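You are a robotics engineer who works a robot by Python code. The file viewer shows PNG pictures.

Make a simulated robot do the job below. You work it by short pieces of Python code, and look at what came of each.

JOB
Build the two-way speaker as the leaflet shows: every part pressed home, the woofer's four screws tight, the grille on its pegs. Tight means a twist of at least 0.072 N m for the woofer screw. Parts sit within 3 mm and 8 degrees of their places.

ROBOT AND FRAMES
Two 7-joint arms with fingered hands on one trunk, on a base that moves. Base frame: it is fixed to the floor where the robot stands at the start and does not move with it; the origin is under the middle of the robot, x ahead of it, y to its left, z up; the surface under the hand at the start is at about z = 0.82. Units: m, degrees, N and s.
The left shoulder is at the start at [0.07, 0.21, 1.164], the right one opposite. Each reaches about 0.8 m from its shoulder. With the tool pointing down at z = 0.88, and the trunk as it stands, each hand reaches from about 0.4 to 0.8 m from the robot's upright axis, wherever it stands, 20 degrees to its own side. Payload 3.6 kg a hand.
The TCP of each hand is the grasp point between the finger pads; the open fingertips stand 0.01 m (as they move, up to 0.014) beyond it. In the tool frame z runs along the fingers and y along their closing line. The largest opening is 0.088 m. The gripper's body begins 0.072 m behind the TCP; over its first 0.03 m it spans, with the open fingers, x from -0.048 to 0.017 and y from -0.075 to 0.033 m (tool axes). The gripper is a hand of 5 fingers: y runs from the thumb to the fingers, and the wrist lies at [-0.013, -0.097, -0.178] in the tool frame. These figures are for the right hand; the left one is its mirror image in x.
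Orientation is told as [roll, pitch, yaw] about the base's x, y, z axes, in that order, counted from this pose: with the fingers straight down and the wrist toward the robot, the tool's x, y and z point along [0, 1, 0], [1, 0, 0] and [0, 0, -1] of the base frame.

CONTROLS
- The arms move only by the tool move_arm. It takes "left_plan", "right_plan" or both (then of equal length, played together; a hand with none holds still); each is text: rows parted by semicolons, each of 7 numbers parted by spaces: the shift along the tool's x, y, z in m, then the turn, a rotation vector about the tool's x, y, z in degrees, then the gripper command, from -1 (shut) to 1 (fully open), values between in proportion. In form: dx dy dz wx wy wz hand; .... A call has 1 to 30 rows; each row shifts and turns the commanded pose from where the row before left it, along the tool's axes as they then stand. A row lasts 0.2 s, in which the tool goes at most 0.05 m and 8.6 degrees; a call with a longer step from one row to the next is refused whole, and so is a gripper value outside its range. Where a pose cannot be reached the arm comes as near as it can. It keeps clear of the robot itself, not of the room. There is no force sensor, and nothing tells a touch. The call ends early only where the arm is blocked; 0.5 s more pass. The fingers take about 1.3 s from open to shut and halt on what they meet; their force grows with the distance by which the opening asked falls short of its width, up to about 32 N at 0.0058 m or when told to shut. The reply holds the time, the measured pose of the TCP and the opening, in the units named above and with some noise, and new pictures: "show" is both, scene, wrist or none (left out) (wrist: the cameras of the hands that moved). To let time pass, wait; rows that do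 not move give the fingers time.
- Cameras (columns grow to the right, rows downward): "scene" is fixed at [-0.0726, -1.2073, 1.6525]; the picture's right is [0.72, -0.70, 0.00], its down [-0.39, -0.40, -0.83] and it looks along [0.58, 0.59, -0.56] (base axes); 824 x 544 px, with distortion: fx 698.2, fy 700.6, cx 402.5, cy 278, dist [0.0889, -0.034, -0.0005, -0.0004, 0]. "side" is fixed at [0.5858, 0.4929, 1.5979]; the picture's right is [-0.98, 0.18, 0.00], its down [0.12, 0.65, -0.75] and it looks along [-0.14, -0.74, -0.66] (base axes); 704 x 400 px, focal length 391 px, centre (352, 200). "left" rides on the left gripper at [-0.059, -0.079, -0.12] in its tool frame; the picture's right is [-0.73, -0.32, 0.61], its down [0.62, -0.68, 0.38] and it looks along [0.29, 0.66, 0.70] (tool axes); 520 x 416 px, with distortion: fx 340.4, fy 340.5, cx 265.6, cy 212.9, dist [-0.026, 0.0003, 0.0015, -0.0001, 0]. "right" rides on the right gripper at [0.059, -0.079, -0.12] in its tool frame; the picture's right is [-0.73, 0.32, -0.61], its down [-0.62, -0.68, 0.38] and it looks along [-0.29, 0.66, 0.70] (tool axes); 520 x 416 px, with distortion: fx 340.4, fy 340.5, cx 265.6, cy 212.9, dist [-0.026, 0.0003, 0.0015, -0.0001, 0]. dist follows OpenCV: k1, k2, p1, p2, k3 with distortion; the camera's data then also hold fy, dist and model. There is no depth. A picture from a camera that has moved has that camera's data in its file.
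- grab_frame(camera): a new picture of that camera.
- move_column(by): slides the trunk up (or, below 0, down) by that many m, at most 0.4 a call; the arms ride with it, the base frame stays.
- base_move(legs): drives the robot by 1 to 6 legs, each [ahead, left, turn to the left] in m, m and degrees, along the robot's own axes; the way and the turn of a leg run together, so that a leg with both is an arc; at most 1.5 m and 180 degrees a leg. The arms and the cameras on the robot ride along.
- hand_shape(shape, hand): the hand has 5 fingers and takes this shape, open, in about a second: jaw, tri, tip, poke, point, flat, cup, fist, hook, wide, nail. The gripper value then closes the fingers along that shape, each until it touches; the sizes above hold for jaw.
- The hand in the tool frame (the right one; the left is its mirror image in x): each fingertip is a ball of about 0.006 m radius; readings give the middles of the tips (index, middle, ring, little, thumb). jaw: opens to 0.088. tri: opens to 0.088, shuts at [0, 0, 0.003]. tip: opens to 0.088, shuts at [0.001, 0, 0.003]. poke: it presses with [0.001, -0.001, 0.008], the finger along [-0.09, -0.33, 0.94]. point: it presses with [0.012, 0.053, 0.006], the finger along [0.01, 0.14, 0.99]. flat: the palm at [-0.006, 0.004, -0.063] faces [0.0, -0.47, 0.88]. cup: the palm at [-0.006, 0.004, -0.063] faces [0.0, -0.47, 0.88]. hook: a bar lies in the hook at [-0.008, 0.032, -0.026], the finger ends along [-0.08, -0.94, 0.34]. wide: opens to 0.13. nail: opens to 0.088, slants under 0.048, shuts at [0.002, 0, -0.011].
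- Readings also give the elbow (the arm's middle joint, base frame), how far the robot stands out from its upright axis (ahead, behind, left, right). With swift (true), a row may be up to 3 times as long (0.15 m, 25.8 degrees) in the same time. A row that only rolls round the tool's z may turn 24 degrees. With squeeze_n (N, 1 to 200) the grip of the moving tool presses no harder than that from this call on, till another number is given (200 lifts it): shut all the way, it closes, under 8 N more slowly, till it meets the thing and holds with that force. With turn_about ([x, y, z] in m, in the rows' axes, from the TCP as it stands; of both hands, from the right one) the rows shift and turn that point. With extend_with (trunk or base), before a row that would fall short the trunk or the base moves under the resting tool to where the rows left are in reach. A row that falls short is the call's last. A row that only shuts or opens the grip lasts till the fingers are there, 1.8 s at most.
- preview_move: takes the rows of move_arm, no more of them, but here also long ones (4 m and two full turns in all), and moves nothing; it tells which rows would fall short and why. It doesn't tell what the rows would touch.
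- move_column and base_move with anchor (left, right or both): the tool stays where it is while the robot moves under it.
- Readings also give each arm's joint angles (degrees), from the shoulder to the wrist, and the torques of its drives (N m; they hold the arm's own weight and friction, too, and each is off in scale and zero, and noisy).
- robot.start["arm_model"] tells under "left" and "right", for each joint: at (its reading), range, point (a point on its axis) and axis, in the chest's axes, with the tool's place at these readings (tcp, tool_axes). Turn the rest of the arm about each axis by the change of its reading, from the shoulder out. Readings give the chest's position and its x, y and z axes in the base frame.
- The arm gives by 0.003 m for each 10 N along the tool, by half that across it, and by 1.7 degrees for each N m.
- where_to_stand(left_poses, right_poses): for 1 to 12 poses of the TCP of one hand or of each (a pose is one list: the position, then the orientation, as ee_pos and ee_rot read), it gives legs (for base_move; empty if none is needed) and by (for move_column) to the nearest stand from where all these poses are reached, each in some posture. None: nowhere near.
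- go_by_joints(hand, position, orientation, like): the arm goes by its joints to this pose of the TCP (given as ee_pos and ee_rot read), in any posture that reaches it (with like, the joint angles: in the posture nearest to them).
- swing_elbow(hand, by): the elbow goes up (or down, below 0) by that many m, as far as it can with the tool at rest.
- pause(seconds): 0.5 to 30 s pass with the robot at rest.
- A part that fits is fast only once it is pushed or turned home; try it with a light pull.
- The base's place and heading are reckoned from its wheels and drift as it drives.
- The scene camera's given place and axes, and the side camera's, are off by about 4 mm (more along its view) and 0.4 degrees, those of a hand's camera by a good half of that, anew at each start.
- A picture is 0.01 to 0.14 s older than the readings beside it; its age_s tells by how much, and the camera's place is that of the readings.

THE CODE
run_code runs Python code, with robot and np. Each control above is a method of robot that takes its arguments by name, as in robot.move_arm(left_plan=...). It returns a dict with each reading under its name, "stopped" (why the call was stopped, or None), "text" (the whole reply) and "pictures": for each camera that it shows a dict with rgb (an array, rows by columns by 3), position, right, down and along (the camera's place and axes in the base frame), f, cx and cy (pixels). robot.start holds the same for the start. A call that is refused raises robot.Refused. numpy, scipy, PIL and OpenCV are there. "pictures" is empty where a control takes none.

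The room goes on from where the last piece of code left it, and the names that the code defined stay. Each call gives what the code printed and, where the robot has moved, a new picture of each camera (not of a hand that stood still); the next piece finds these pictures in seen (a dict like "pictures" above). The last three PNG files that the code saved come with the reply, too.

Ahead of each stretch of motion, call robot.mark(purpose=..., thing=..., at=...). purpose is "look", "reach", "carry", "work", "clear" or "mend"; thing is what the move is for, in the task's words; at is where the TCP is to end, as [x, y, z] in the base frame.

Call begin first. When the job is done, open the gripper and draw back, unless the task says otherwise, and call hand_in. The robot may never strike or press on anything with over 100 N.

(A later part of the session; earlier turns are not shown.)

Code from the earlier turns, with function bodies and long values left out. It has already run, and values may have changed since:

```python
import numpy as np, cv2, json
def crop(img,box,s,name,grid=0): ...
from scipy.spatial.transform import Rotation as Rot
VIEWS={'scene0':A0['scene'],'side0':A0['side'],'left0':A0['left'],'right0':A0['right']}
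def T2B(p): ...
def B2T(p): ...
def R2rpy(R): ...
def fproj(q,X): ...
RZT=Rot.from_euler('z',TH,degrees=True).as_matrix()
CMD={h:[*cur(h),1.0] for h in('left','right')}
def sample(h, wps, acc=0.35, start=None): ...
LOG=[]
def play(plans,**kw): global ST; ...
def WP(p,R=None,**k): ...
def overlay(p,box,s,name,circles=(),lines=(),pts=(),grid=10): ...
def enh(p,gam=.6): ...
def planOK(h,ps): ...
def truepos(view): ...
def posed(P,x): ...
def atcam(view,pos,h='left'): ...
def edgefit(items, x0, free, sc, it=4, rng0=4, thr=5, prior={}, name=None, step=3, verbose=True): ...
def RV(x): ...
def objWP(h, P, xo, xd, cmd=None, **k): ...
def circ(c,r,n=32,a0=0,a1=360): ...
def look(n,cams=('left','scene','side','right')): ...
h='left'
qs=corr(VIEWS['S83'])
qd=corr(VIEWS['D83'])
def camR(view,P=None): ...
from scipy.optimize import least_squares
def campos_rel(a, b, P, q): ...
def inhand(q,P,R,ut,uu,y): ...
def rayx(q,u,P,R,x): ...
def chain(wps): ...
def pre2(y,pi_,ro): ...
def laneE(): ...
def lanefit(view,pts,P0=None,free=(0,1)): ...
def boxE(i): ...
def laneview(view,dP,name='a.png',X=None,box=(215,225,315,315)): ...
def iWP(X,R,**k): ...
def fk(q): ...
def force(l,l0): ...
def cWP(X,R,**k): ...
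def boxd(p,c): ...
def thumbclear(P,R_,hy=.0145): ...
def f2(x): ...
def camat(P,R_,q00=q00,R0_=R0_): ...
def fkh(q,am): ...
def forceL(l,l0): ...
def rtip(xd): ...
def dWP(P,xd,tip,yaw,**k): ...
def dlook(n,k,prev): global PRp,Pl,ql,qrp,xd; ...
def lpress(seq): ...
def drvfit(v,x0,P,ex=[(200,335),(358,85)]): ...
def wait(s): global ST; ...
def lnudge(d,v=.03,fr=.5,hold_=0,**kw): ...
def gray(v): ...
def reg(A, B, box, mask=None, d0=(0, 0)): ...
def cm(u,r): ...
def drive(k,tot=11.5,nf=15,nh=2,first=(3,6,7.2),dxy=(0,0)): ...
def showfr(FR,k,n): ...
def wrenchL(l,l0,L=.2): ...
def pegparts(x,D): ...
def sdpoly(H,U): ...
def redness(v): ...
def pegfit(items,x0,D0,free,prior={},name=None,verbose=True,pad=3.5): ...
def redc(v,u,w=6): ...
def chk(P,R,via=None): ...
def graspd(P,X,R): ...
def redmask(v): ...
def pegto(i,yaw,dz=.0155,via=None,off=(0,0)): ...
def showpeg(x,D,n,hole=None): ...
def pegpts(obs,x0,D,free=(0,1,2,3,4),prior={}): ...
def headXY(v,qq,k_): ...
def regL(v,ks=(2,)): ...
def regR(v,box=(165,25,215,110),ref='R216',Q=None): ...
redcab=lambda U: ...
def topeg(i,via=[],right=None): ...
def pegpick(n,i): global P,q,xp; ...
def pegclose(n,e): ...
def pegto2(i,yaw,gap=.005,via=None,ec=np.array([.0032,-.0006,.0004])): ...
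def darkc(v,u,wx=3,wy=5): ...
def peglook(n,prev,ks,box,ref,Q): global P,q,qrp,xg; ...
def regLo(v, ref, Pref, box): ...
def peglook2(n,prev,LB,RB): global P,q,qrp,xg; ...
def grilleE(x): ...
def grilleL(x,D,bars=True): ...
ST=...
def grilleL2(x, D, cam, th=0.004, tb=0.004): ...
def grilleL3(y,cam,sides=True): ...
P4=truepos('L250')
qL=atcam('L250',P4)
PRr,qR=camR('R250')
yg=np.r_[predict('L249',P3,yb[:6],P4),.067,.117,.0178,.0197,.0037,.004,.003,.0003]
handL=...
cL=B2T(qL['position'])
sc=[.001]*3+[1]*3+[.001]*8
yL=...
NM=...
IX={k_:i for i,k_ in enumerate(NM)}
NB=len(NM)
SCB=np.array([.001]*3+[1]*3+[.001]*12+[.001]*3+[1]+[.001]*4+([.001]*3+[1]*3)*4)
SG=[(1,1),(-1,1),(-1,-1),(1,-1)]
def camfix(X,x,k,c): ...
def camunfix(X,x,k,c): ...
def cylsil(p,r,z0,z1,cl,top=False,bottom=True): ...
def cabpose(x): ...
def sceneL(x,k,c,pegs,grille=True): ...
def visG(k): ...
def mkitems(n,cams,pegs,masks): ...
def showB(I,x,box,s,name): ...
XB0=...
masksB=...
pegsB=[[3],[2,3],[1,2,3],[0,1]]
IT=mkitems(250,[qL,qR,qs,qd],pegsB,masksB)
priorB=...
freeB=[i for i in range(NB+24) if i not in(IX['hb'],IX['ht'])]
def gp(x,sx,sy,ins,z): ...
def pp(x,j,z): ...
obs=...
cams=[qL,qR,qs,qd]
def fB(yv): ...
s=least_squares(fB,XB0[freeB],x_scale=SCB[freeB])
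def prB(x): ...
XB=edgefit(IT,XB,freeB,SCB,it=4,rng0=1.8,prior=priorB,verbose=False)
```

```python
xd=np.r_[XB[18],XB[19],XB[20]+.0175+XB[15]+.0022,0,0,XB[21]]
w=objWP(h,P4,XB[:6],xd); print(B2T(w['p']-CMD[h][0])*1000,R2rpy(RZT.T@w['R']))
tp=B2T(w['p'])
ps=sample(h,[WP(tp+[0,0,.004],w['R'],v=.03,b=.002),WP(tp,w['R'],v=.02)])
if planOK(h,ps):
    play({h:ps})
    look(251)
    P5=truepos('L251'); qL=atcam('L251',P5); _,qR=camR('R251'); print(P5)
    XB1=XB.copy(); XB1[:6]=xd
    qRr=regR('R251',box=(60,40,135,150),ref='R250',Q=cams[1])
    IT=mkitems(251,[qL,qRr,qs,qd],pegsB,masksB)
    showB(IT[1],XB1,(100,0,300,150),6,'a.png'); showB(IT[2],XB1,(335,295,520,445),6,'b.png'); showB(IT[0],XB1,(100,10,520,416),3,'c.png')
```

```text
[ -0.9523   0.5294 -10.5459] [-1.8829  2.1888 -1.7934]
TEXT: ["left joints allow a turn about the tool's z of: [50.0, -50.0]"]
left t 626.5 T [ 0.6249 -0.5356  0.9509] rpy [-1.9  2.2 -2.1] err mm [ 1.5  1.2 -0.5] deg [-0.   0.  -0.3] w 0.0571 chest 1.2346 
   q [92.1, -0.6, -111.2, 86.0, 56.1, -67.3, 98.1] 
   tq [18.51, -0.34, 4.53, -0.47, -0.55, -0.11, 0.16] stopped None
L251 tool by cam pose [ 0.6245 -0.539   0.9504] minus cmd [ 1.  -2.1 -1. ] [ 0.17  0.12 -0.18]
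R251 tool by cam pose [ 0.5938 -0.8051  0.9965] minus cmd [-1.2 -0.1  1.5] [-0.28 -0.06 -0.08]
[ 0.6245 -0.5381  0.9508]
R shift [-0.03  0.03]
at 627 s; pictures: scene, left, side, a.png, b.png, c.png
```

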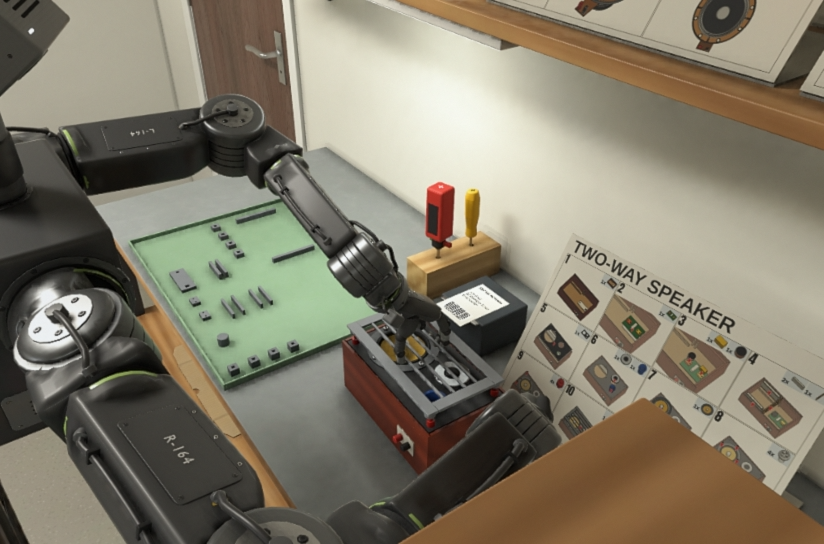

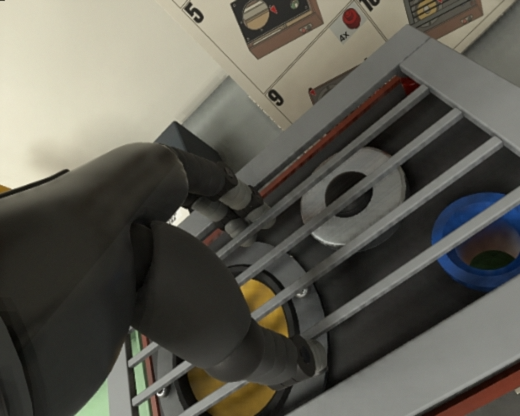

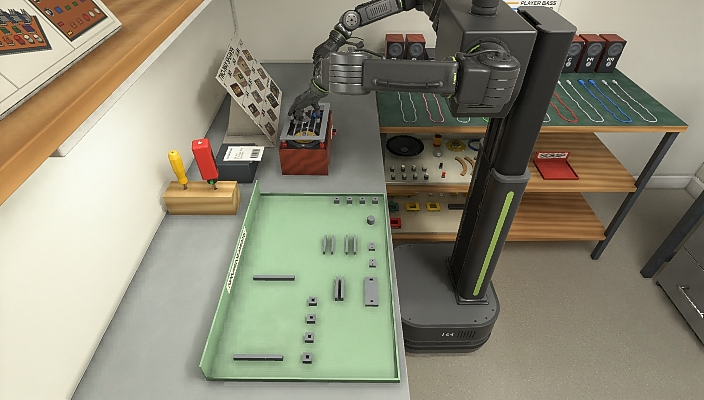

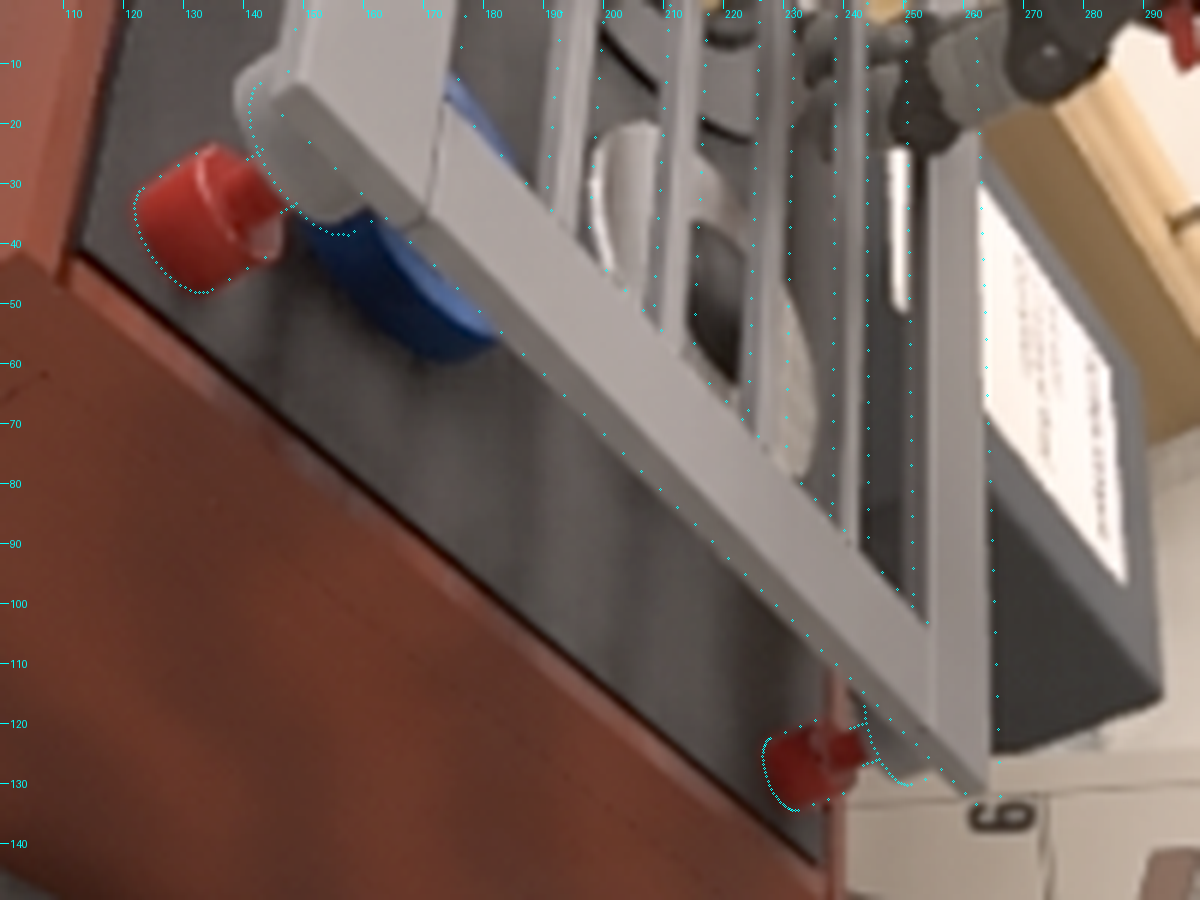

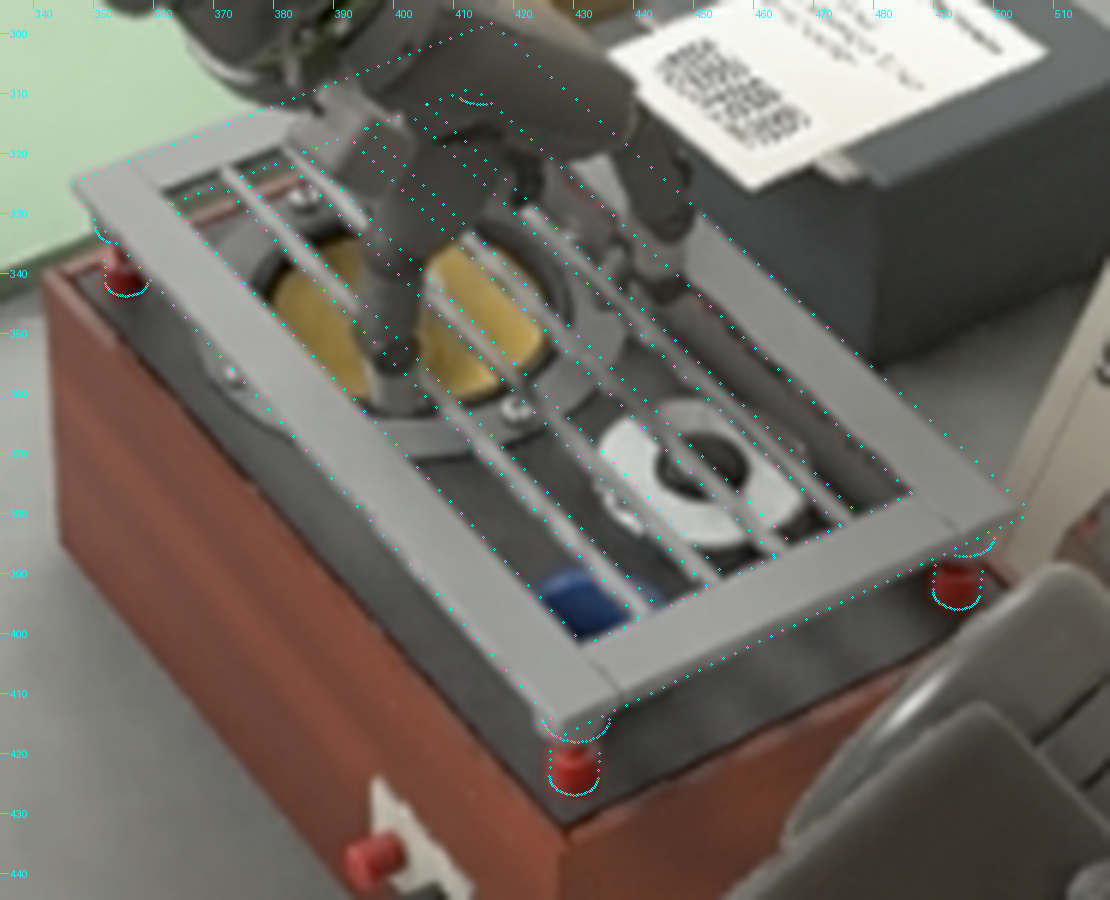

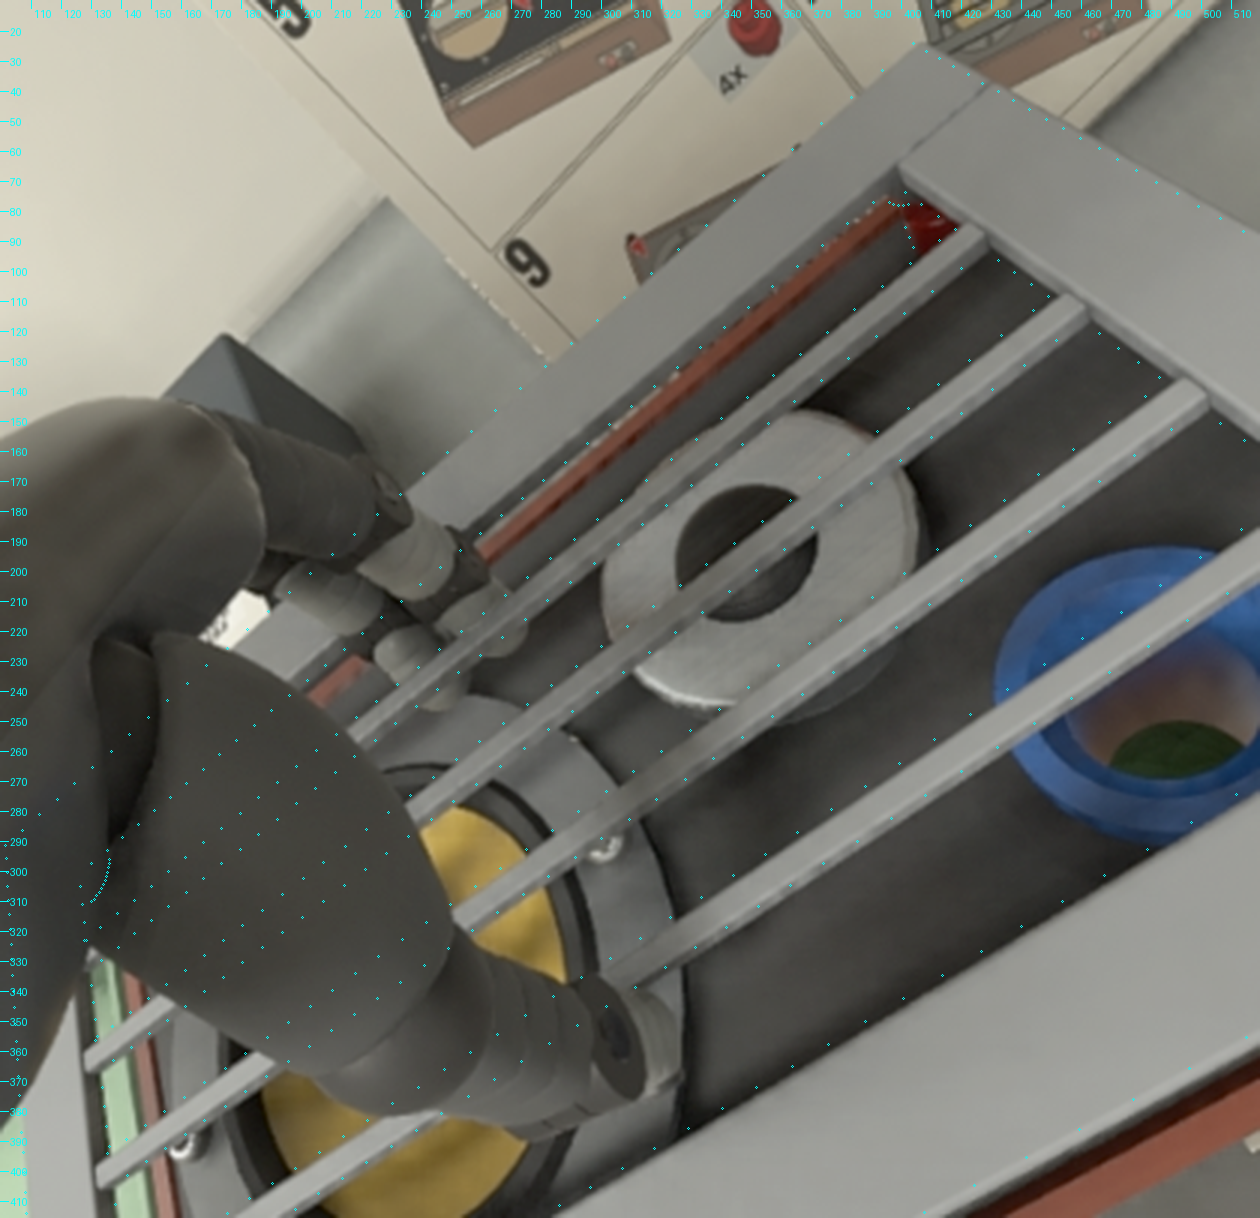

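```python
def prB(x):
    print('grille',(x[:6]/SCB[:6]).round(2),'cab',(x[18:22]/SCB[18:22]).round(2),'dims',(x[6:18]*1000).round(2))
    S_=np.array([posed(np.array([[sx*x[16],sy*x[17],-x[15]]]),x)[0]-pp(x,j,x[23]+x[25]) for j,(sx,sy) in enumerate(SG)]); print('socket mouth - stud top (mm)',(S_*1000).round(2).tolist()); return S_
XB1[0]-=.0012; XB1[5]-=.3; XB1[2]-=.0003
prL={NB+i:(XB[NB+i],.002 if i<3 else .5) for i in range(6)}
XB1=edgefit(IT,XB1,list(range(6))+list(range(NB,NB+6)),SCB,it=4,rng0=2,prior=prL,verbose=True); prB(XB1); print((XB1[NB:]/SCB[NB:]).reshape(4,6).round(2))
for sel in([0,1,2],[0,1,3],[0,2,3]):
    prB(edgefit([IT[i] for i in sel],XB1,list(range(6))+list(range(NB,NB+6)),SCB,it=3,rng0=1.5,prior=prL,verbose=False))
XB1f=edgefit(IT,XB1,freeB,SCB,it=3,rng0=1.5,prior=priorB,verbose=False); prB(XB1f)
showB(IT[1],XB1,(115,0,275,140),8,'a.png'); showB(IT[3],XB1,(270,92,340,156),14,'b.png'); showB(IT[0],XB1,(385,55,450,120),14,'c.png')
```

```text
edgefit [ 626.32 -539.48  951.28    0.57    0.09   -1.86   -0.62   -0.18    1.42    0.09    0.11    0.4 ] n 2543 med 0.18 sd [0.23 0.29 0.24 0.13 0.12 0.12 0.44 0.8  0.58 0.21 0.23 0.15]
grille [ 626.32 -539.48  951.28    0.57    0.09   -1.86] cab [ 626.76 -539.95  918.79   -1.48] dims [ 68.01 117.79  17.69  20.03   3.68   4.14   3.52   0.33   7.93  12.59  57.91 108.01]
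socket mouth - stud top (mm) [[0.25, 0.18, 3.37], [0.27, 0.95, 3.58], [-1.17, 1.0, 1.43], [-1.19, 0.23, 1.22]]
[[-0.62 -0.18  1.42  0.09  0.11  0.4 ]
 [ 4.61 -1.67  3.5   0.26  0.48  0.69]
 [-0.44  0.35 -0.9   0.15  0.04 -0.13]
 [-0.03 -0.93  0.64 -0.09 -0.04 -0.05]]
grille [ 626.42 -539.46  951.19    0.53    0.06   -1.91] cab [ 626.76 -539.95  918.79   -1.48] dims [ 68.01 117.79  17.69  20.03   3.68   4.14   3.52   0.33   7.93  12.59  57.91 108.01]
socket mouth - stud top (mm) [[0.45, 0.15, 3.25], [0.47, 1.01, 3.39], [-1.15, 1.07, 1.38], [-1.17, 0.2, 1.23]]
grille [ 626.15 -539.65  951.37    0.57    0.12   -1.85] cab [ 626.76 -539.95  918.79   -1.48] dims [ 68.01 117.79  17.69  20.03   3.68   4.14   3.52   0.33   7.93  12.59  57.91 108.01]
socket mouth - stud top (mm) [[0.05, 0.03, 3.45], [0.07, 0.77, 3.7], [-1.31, 0.82, 1.55], [-1.33, 0.08, 1.3]]
grille [ 626.18 -539.54  951.54    0.45    0.09   -1.87] cab [ 626.76 -539.95  918.79   -1.48] dims [ 68.01 117.79  17.69  20.03   3.68   4.14   3.52   0.33   7.93  12.59  57.91 108.01]
socket mouth - stud top (mm) [[0.12, 0.09, 3.4], [0.14, 0.86, 3.59], [-1.31, 0.91, 1.92], [-1.33, 0.14, 1.72]]
grille [ 625.48 -539.56  951.39    0.55    0.18   -1.84] cab [ 626.12 -539.98  918.83   -1.51] dims [ 68.11 118.04  17.9   20.06   3.77   3.94   3.39   0.3    8.01  12.69  57.96 108.05]
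socket mouth - stud top (mm) [[-0.06, 0.18, 3.21], [-0.04, 0.86, 3.6], [-1.3, 0.9, 1.54], [-1.32, 0.23, 1.15]]
at 627 s; pictures: a.png, b.png, c.png
```

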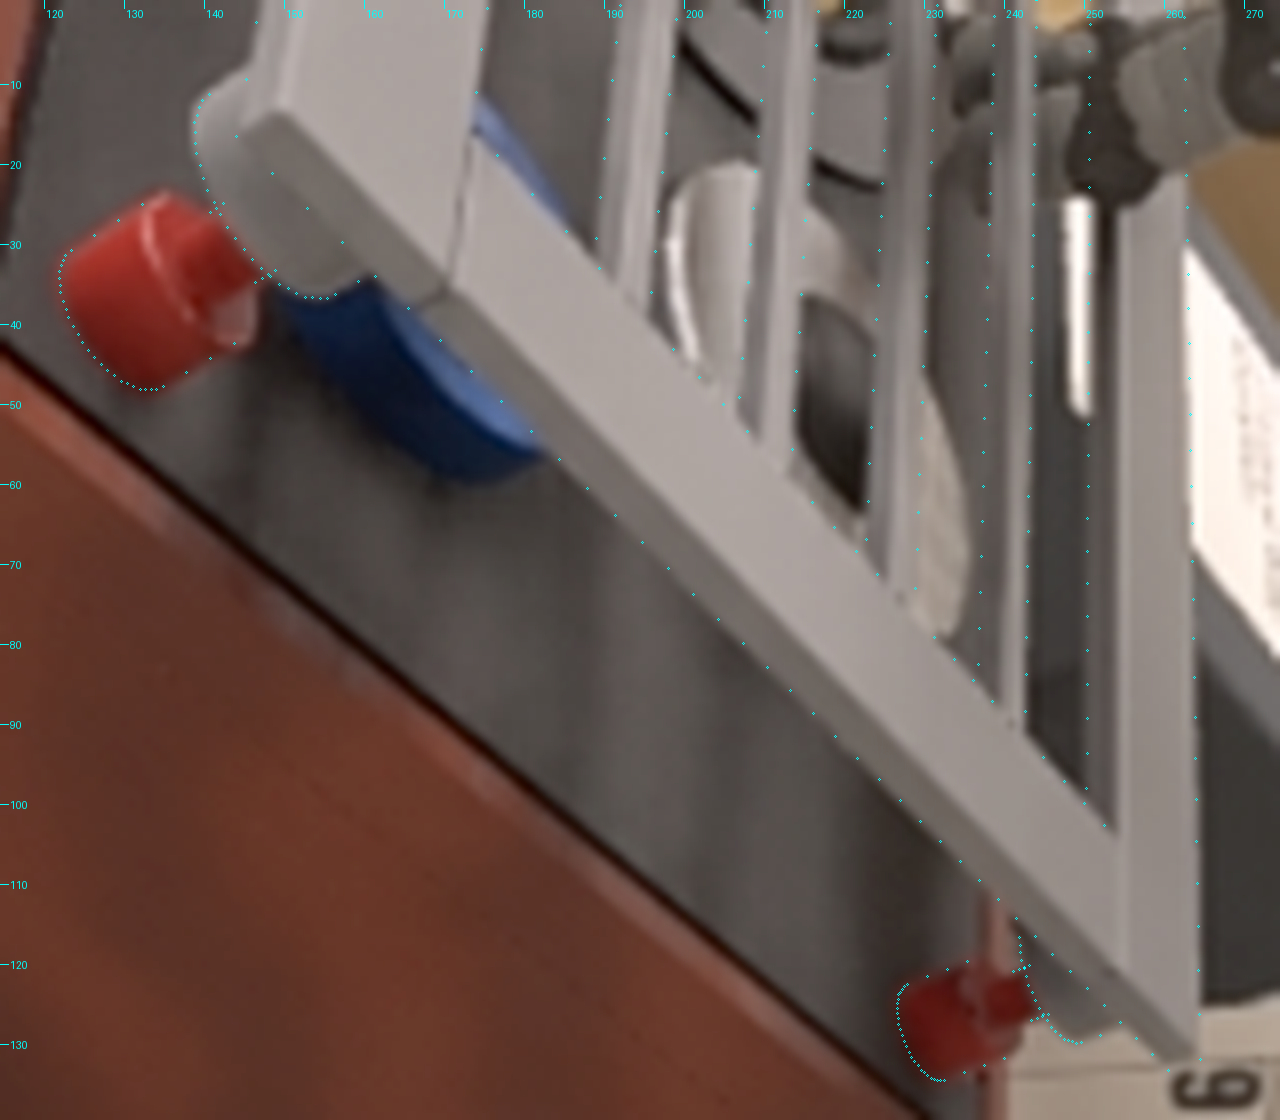

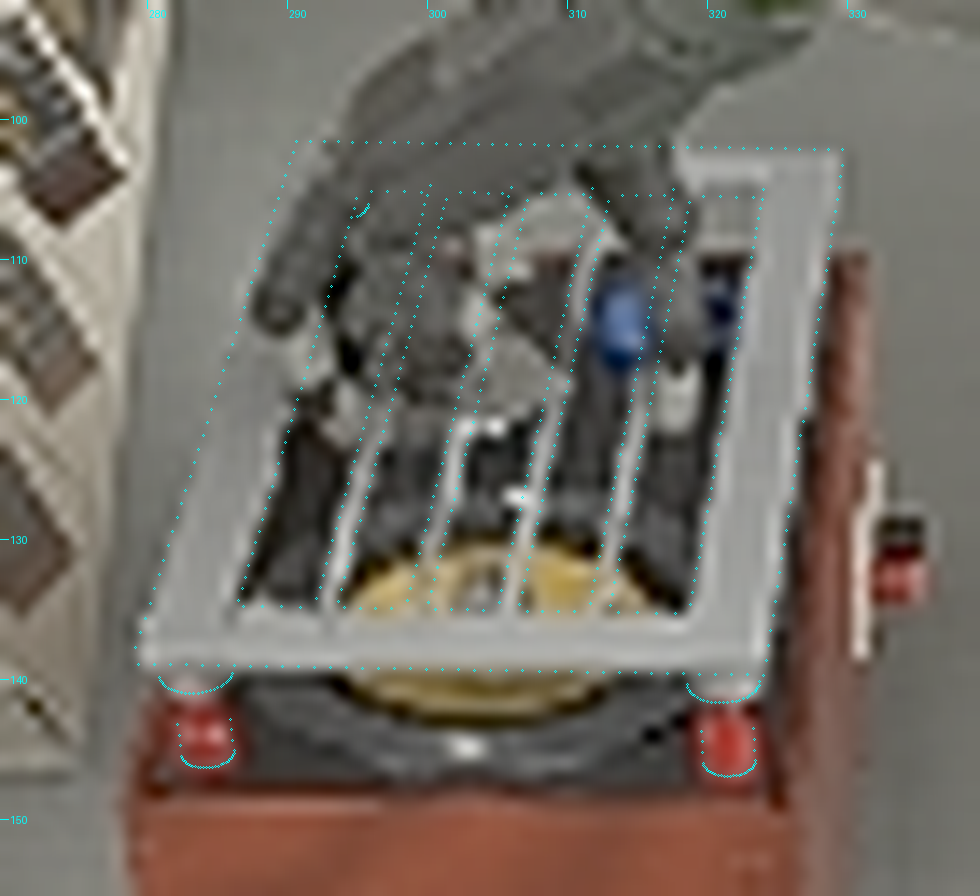

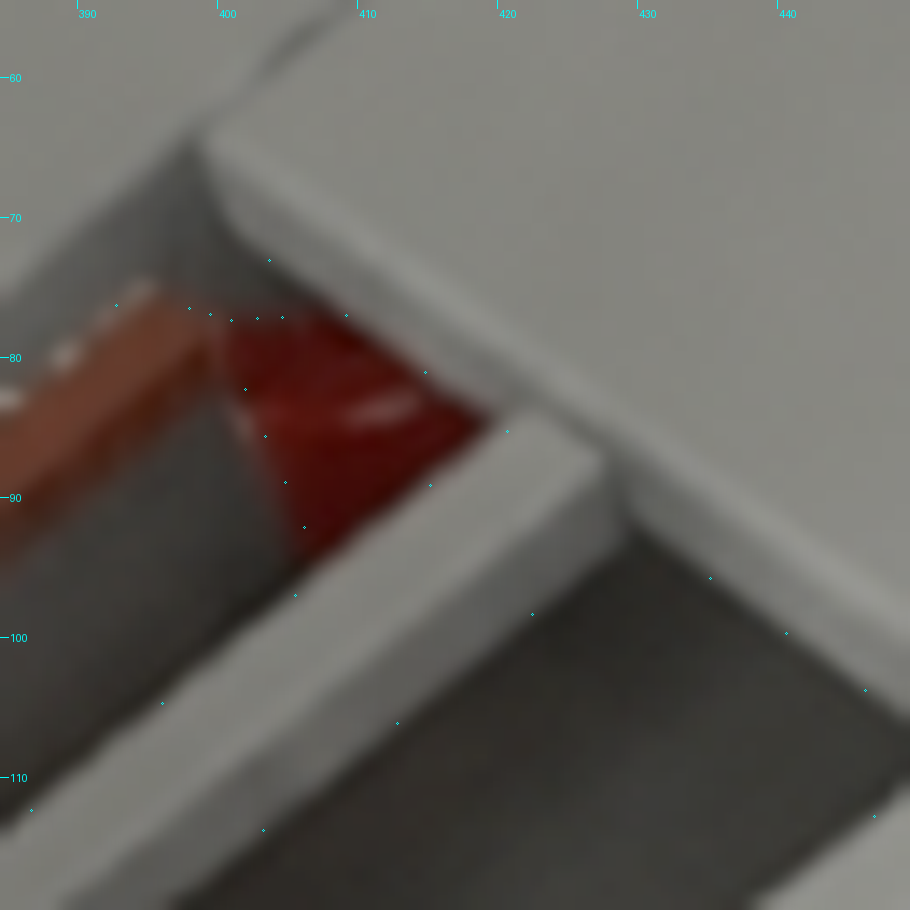

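```python
LF0=LOG[-1]
xd=XB1[:6].copy(); xd[0]+=.0006; xd[1]-=.0003; xd[3:6]=[.05,.05,XB1[21]]
w=objWP(h,P5,XB1[:6],xd); tp=B2T(w['p']); print(B2T(w['p']-CMD[h][0])*1000)
ps=sample(h,[WP(tp+[0,0,-.001],w['R'],v=.01,b=.0004),WP(tp+[0,0,-.0065],w['R'],v=.012)])
play({h:ps}); print(forceL(LOG[-1],LF0)); print(np.array(ST['left_fingertips'])[[0,1,4]]*1000)
def refit(n,X0,dz=0,Pp=None):
    global IT,qL
    P=truepos('L%d'%n); qL=atcam('L%d'%n,P); qRr=regR('R%d'%n,box=(20,110,200,200),ref='R250',Q=cams[1])
    print('cabinet shift in R',reg(gray('R250'),gray('R%d'%n),(95,25,135,70)).round(2))
    IT=mkitems(n,[qL,qRr,qs,qd],pegsB,masksB); X=X0.copy(); X[2]+=dz
    X=edgefit(IT,X,list(range(6))+[18,19,21]+list(range(NB,NB+6)),SCB,it=4,rng0=3,prior={**prL,18:(XB[18],.001),19:(XB[19],.001),21:(XB[21],.3)},verbose=False); prB(X); return X
look(252)
X2=XB1.copy(); X2[:6]=xd
X2=refit(252,X2,-.005)
showB(IT[1],X2,(115,0,275,140),8,'a.png'); showB(IT[2],X2,(335,295,520,445),6,'b.png'); showB(IT[3],X2,(270,92,340,156),14,'c.png')
```

```text
[ 0.591  -0.3163 -0.014 ]
TEXT: ["left joints allow a turn about the tool's z of: [50.0, -50.0]"]
left t 627.8 T [ 0.6265 -0.5357  0.9435] rpy [-2.5  2.2 -1.6] err mm [ 2.4  1.4 -1.4] deg [-0.1  0.1 -0.2] w 0.0566 chest 1.2346 
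   q [91.3, -0.5, -111.5, 85.7, 55.1, -66.7, 98.9] 
   tq [18.36, 0.58, 4.32, -0.77, -0.51, -0.02, 0.11] stopped None
(array([-1. , -0.3,  0.9]), array([-0.04,  0.46,  0.18,  0.06,  0.12,  0.2 , -0.04]))
[[ -7.2  36.4   3.7]
 [  7.5  34.7   2.6]
 [ -0.1 -34.8   3. ]]
L252 tool by cam pose [ 0.6256 -0.538   0.9457] minus cmd [ 1.6 -0.9  0.8] [ 0.03  0.03 -0.14]
R252 tool by cam pose [ 0.5937 -0.8049  0.9966] minus cmd [-1.3  0.1  1.6] [-0.28 -0.06 -0.09]
R shift [-0.04  0.13]
cabinet shift in R [-0.09  0.2 ]
grille [ 627.16 -539.66  946.15    0.51    0.04   -1.22] cab [ 626.81 -539.96  918.79   -1.49] dims [ 68.01 117.79  17.69  20.03   3.68   4.14   3.52   0.33   7.93  12.59  57.91 108.01]
socket mouth - stud top (mm) [[-0.15, 0.69, -1.81], [-0.16, 0.15, -1.73], [0.85, 0.14, -3.64], [0.86, 0.68, -3.72]]
at 628 s; pictures: scene, left, side, a.png, b.png, c.png
```

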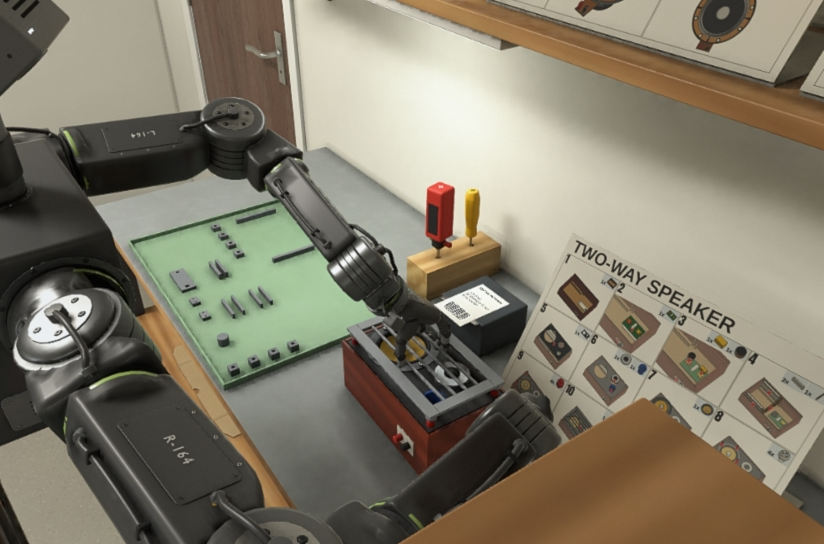

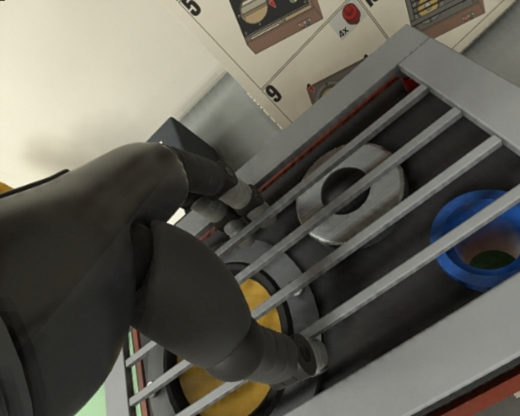

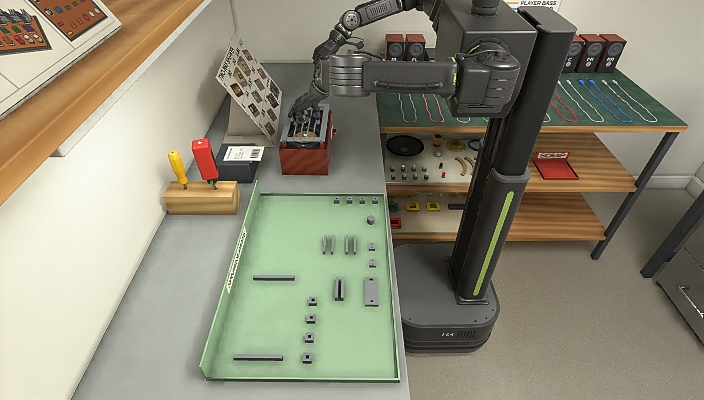

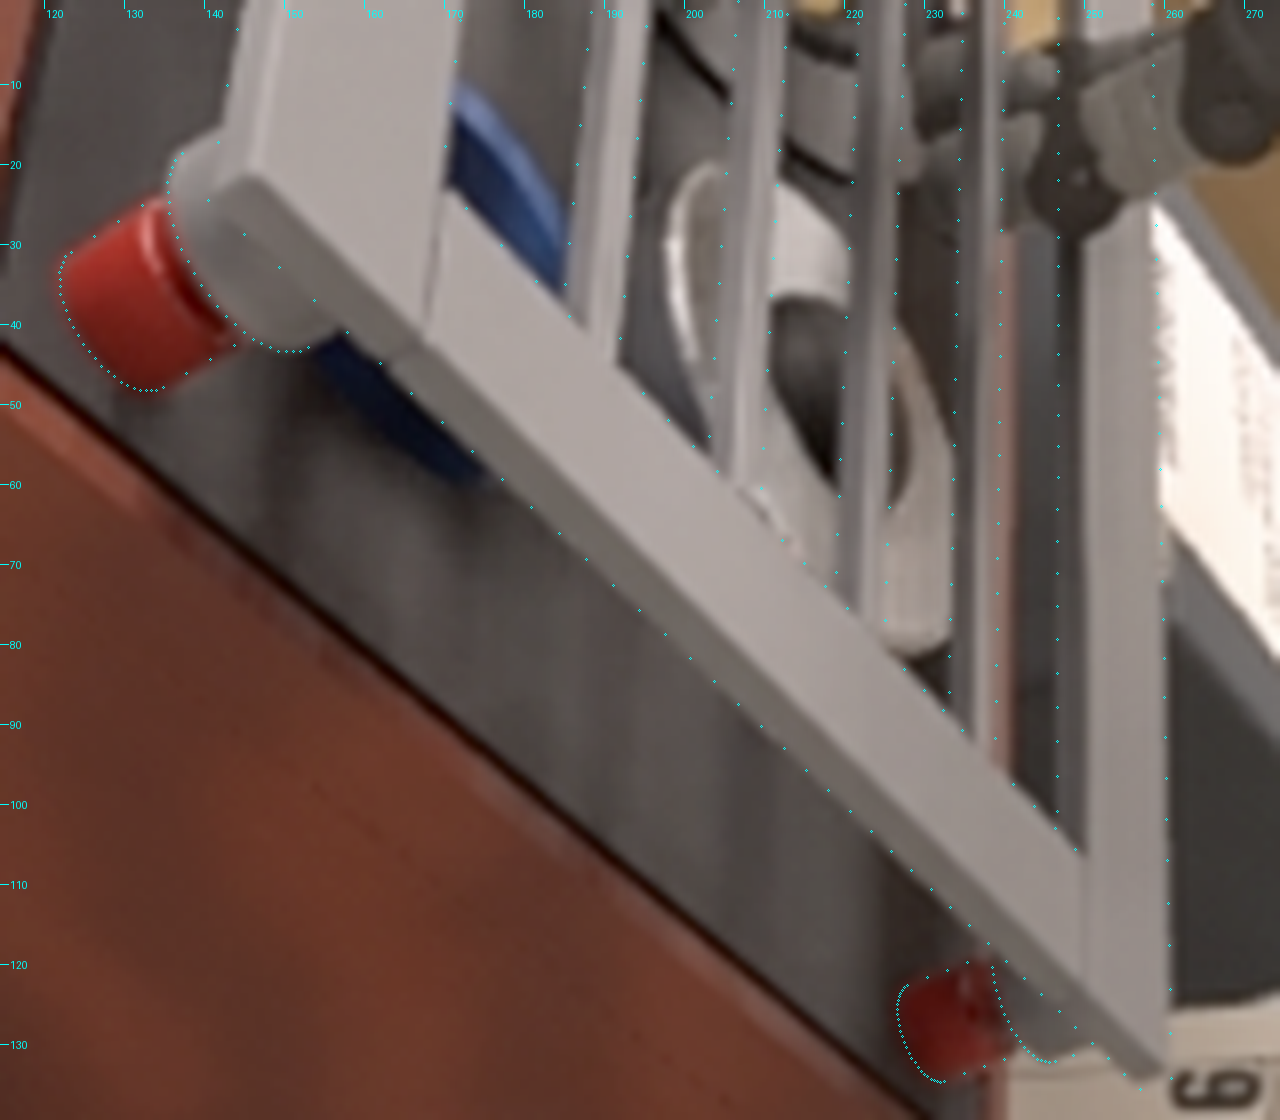

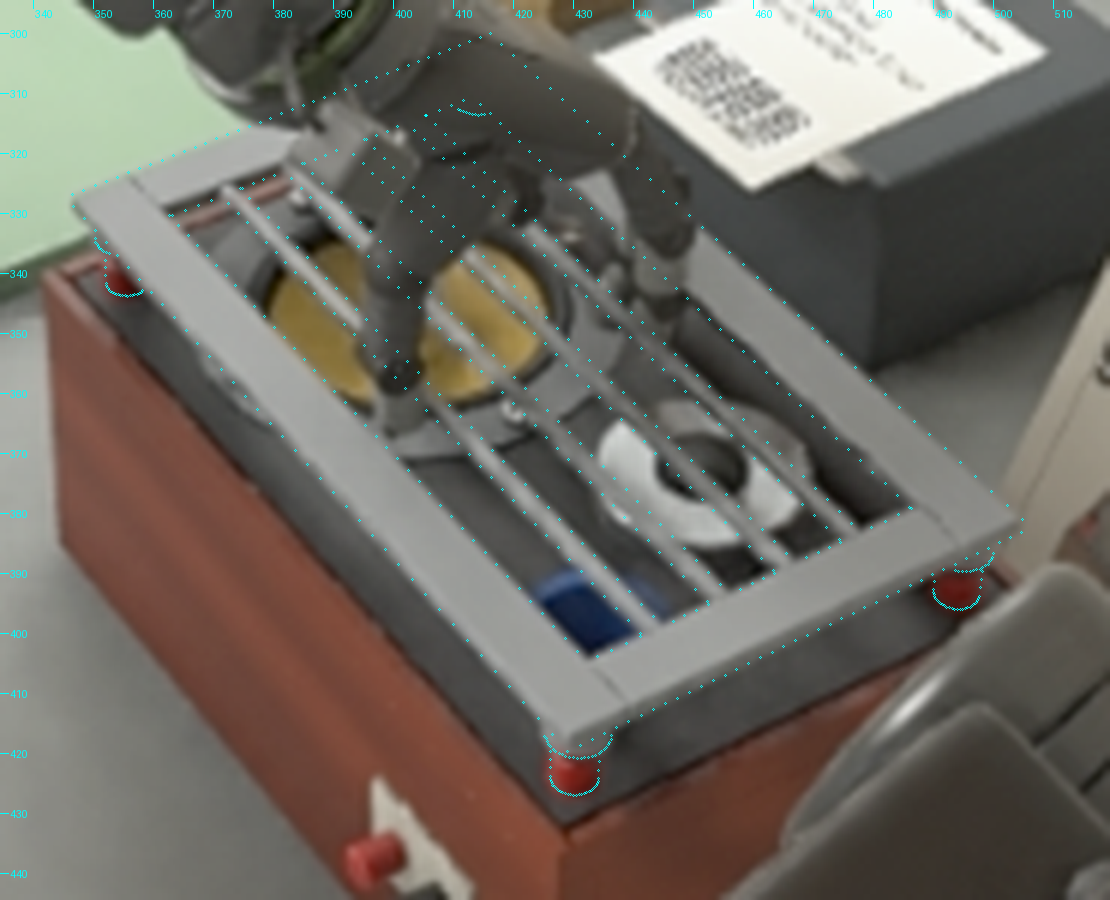

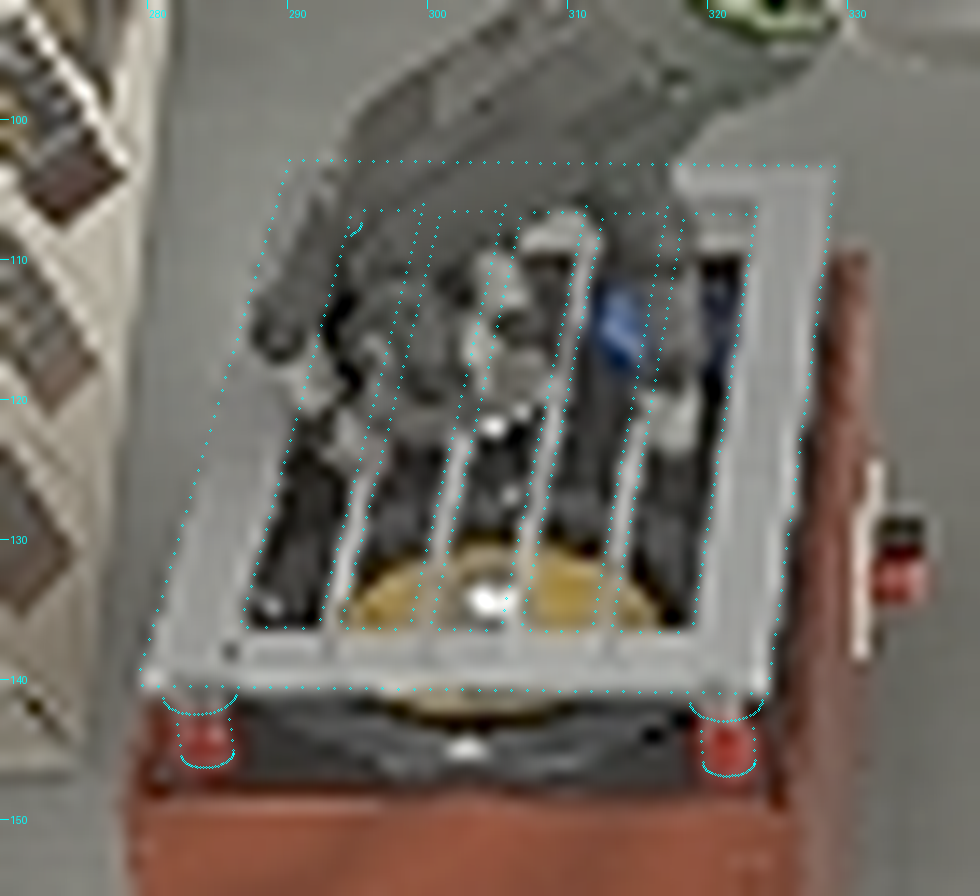

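```python
robot.mark(purpose='work',thing='grille onto its pegs',at=list(CMD[h][0]+[0,0,-.008]))
xd=X2[:6].copy(); xd[3]-=.45; xd[5]-=.1; xd[0]-=.0002; xd[1]-=.0002
w=objWP(h,truepos('L252'),X2[:6],xd); tp=B2T(w['p'])
ps=sample(h,[WP(tp+[0,0,-.003],w['R'],v=.012,b=.0004),WP(tp+[0,0,-.008],w['R'],v=.012)])
play({h:ps}); print(forceL(LOG[-1],LF0)); print(np.array(ST['left_fingertips'])[[0,1,4]]*1000)
look(253)
X3=X2.copy(); X3[3]-=.3
X3=refit(253,X3,-.004)
showB(IT[1],X3,(115,0,275,140),8,'a.png'); showB(IT[2],X3,(335,295,520,445),6,'b.png'); showB(IT[0],X3,(100,10,520,416),3,'c.png')
```

```text
TEXT: ["left joints allow a turn about the tool's z of: [50.0, -50.0]"]
left t 629.2 T [ 0.6254 -0.5376  0.9375] rpy [-3.1  2.4 -1.6] err mm [ 1.5 -0.3  0.6] deg [-0.2  0.3 -0. ] w 0.0564 chest 1.2335 
   q [90.2, -0.6, -111.6, 85.0, 54.4, -65.9, 99.1] 
   tq [17.74, -0.22, 4.02, -0.54, -0.47, 0.35, 0.03] stopped None
(array([-1.4,  1.5,  2.9]), array([ 0.11,  0.36, -0.04,  0.11,  0.1 ,  0.24, -0.16]))
[[ -7.2  34.6   2.5]
 [  7.6  33.6   3.4]
 [  1.  -35.3   2.7]]
L253 tool by cam pose [ 0.6263 -0.5384  0.9386] minus cmd [ 2.4 -1.1  1.7] [-0.14  0.11  0.02]
R253 tool by cam pose [ 0.5935 -0.8046  0.9967] minus cmd [-1.5  0.4  1.7] [-0.29 -0.06 -0.08]
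R shift [-0.01  0.34]
cabinet shift in R [-0.03  0.58]
grille [ 627.16 -540.15  941.02   -0.07   -0.23   -1.44] cab [ 626.66 -540.13  918.79   -1.39] dims [ 68.01 117.79  17.69  20.03   3.68   4.14   3.52   0.33   7.93  12.59  57.91 108.01]
socket mouth - stud top (mm) [[0.64, -0.09, -7.75], [0.64, 0.01, -8.22], [0.46, 0.01, -7.96], [0.46, -0.08, -7.49]]
at 629 s; pictures: scene, left, side, a.png, b.png, c.png
```

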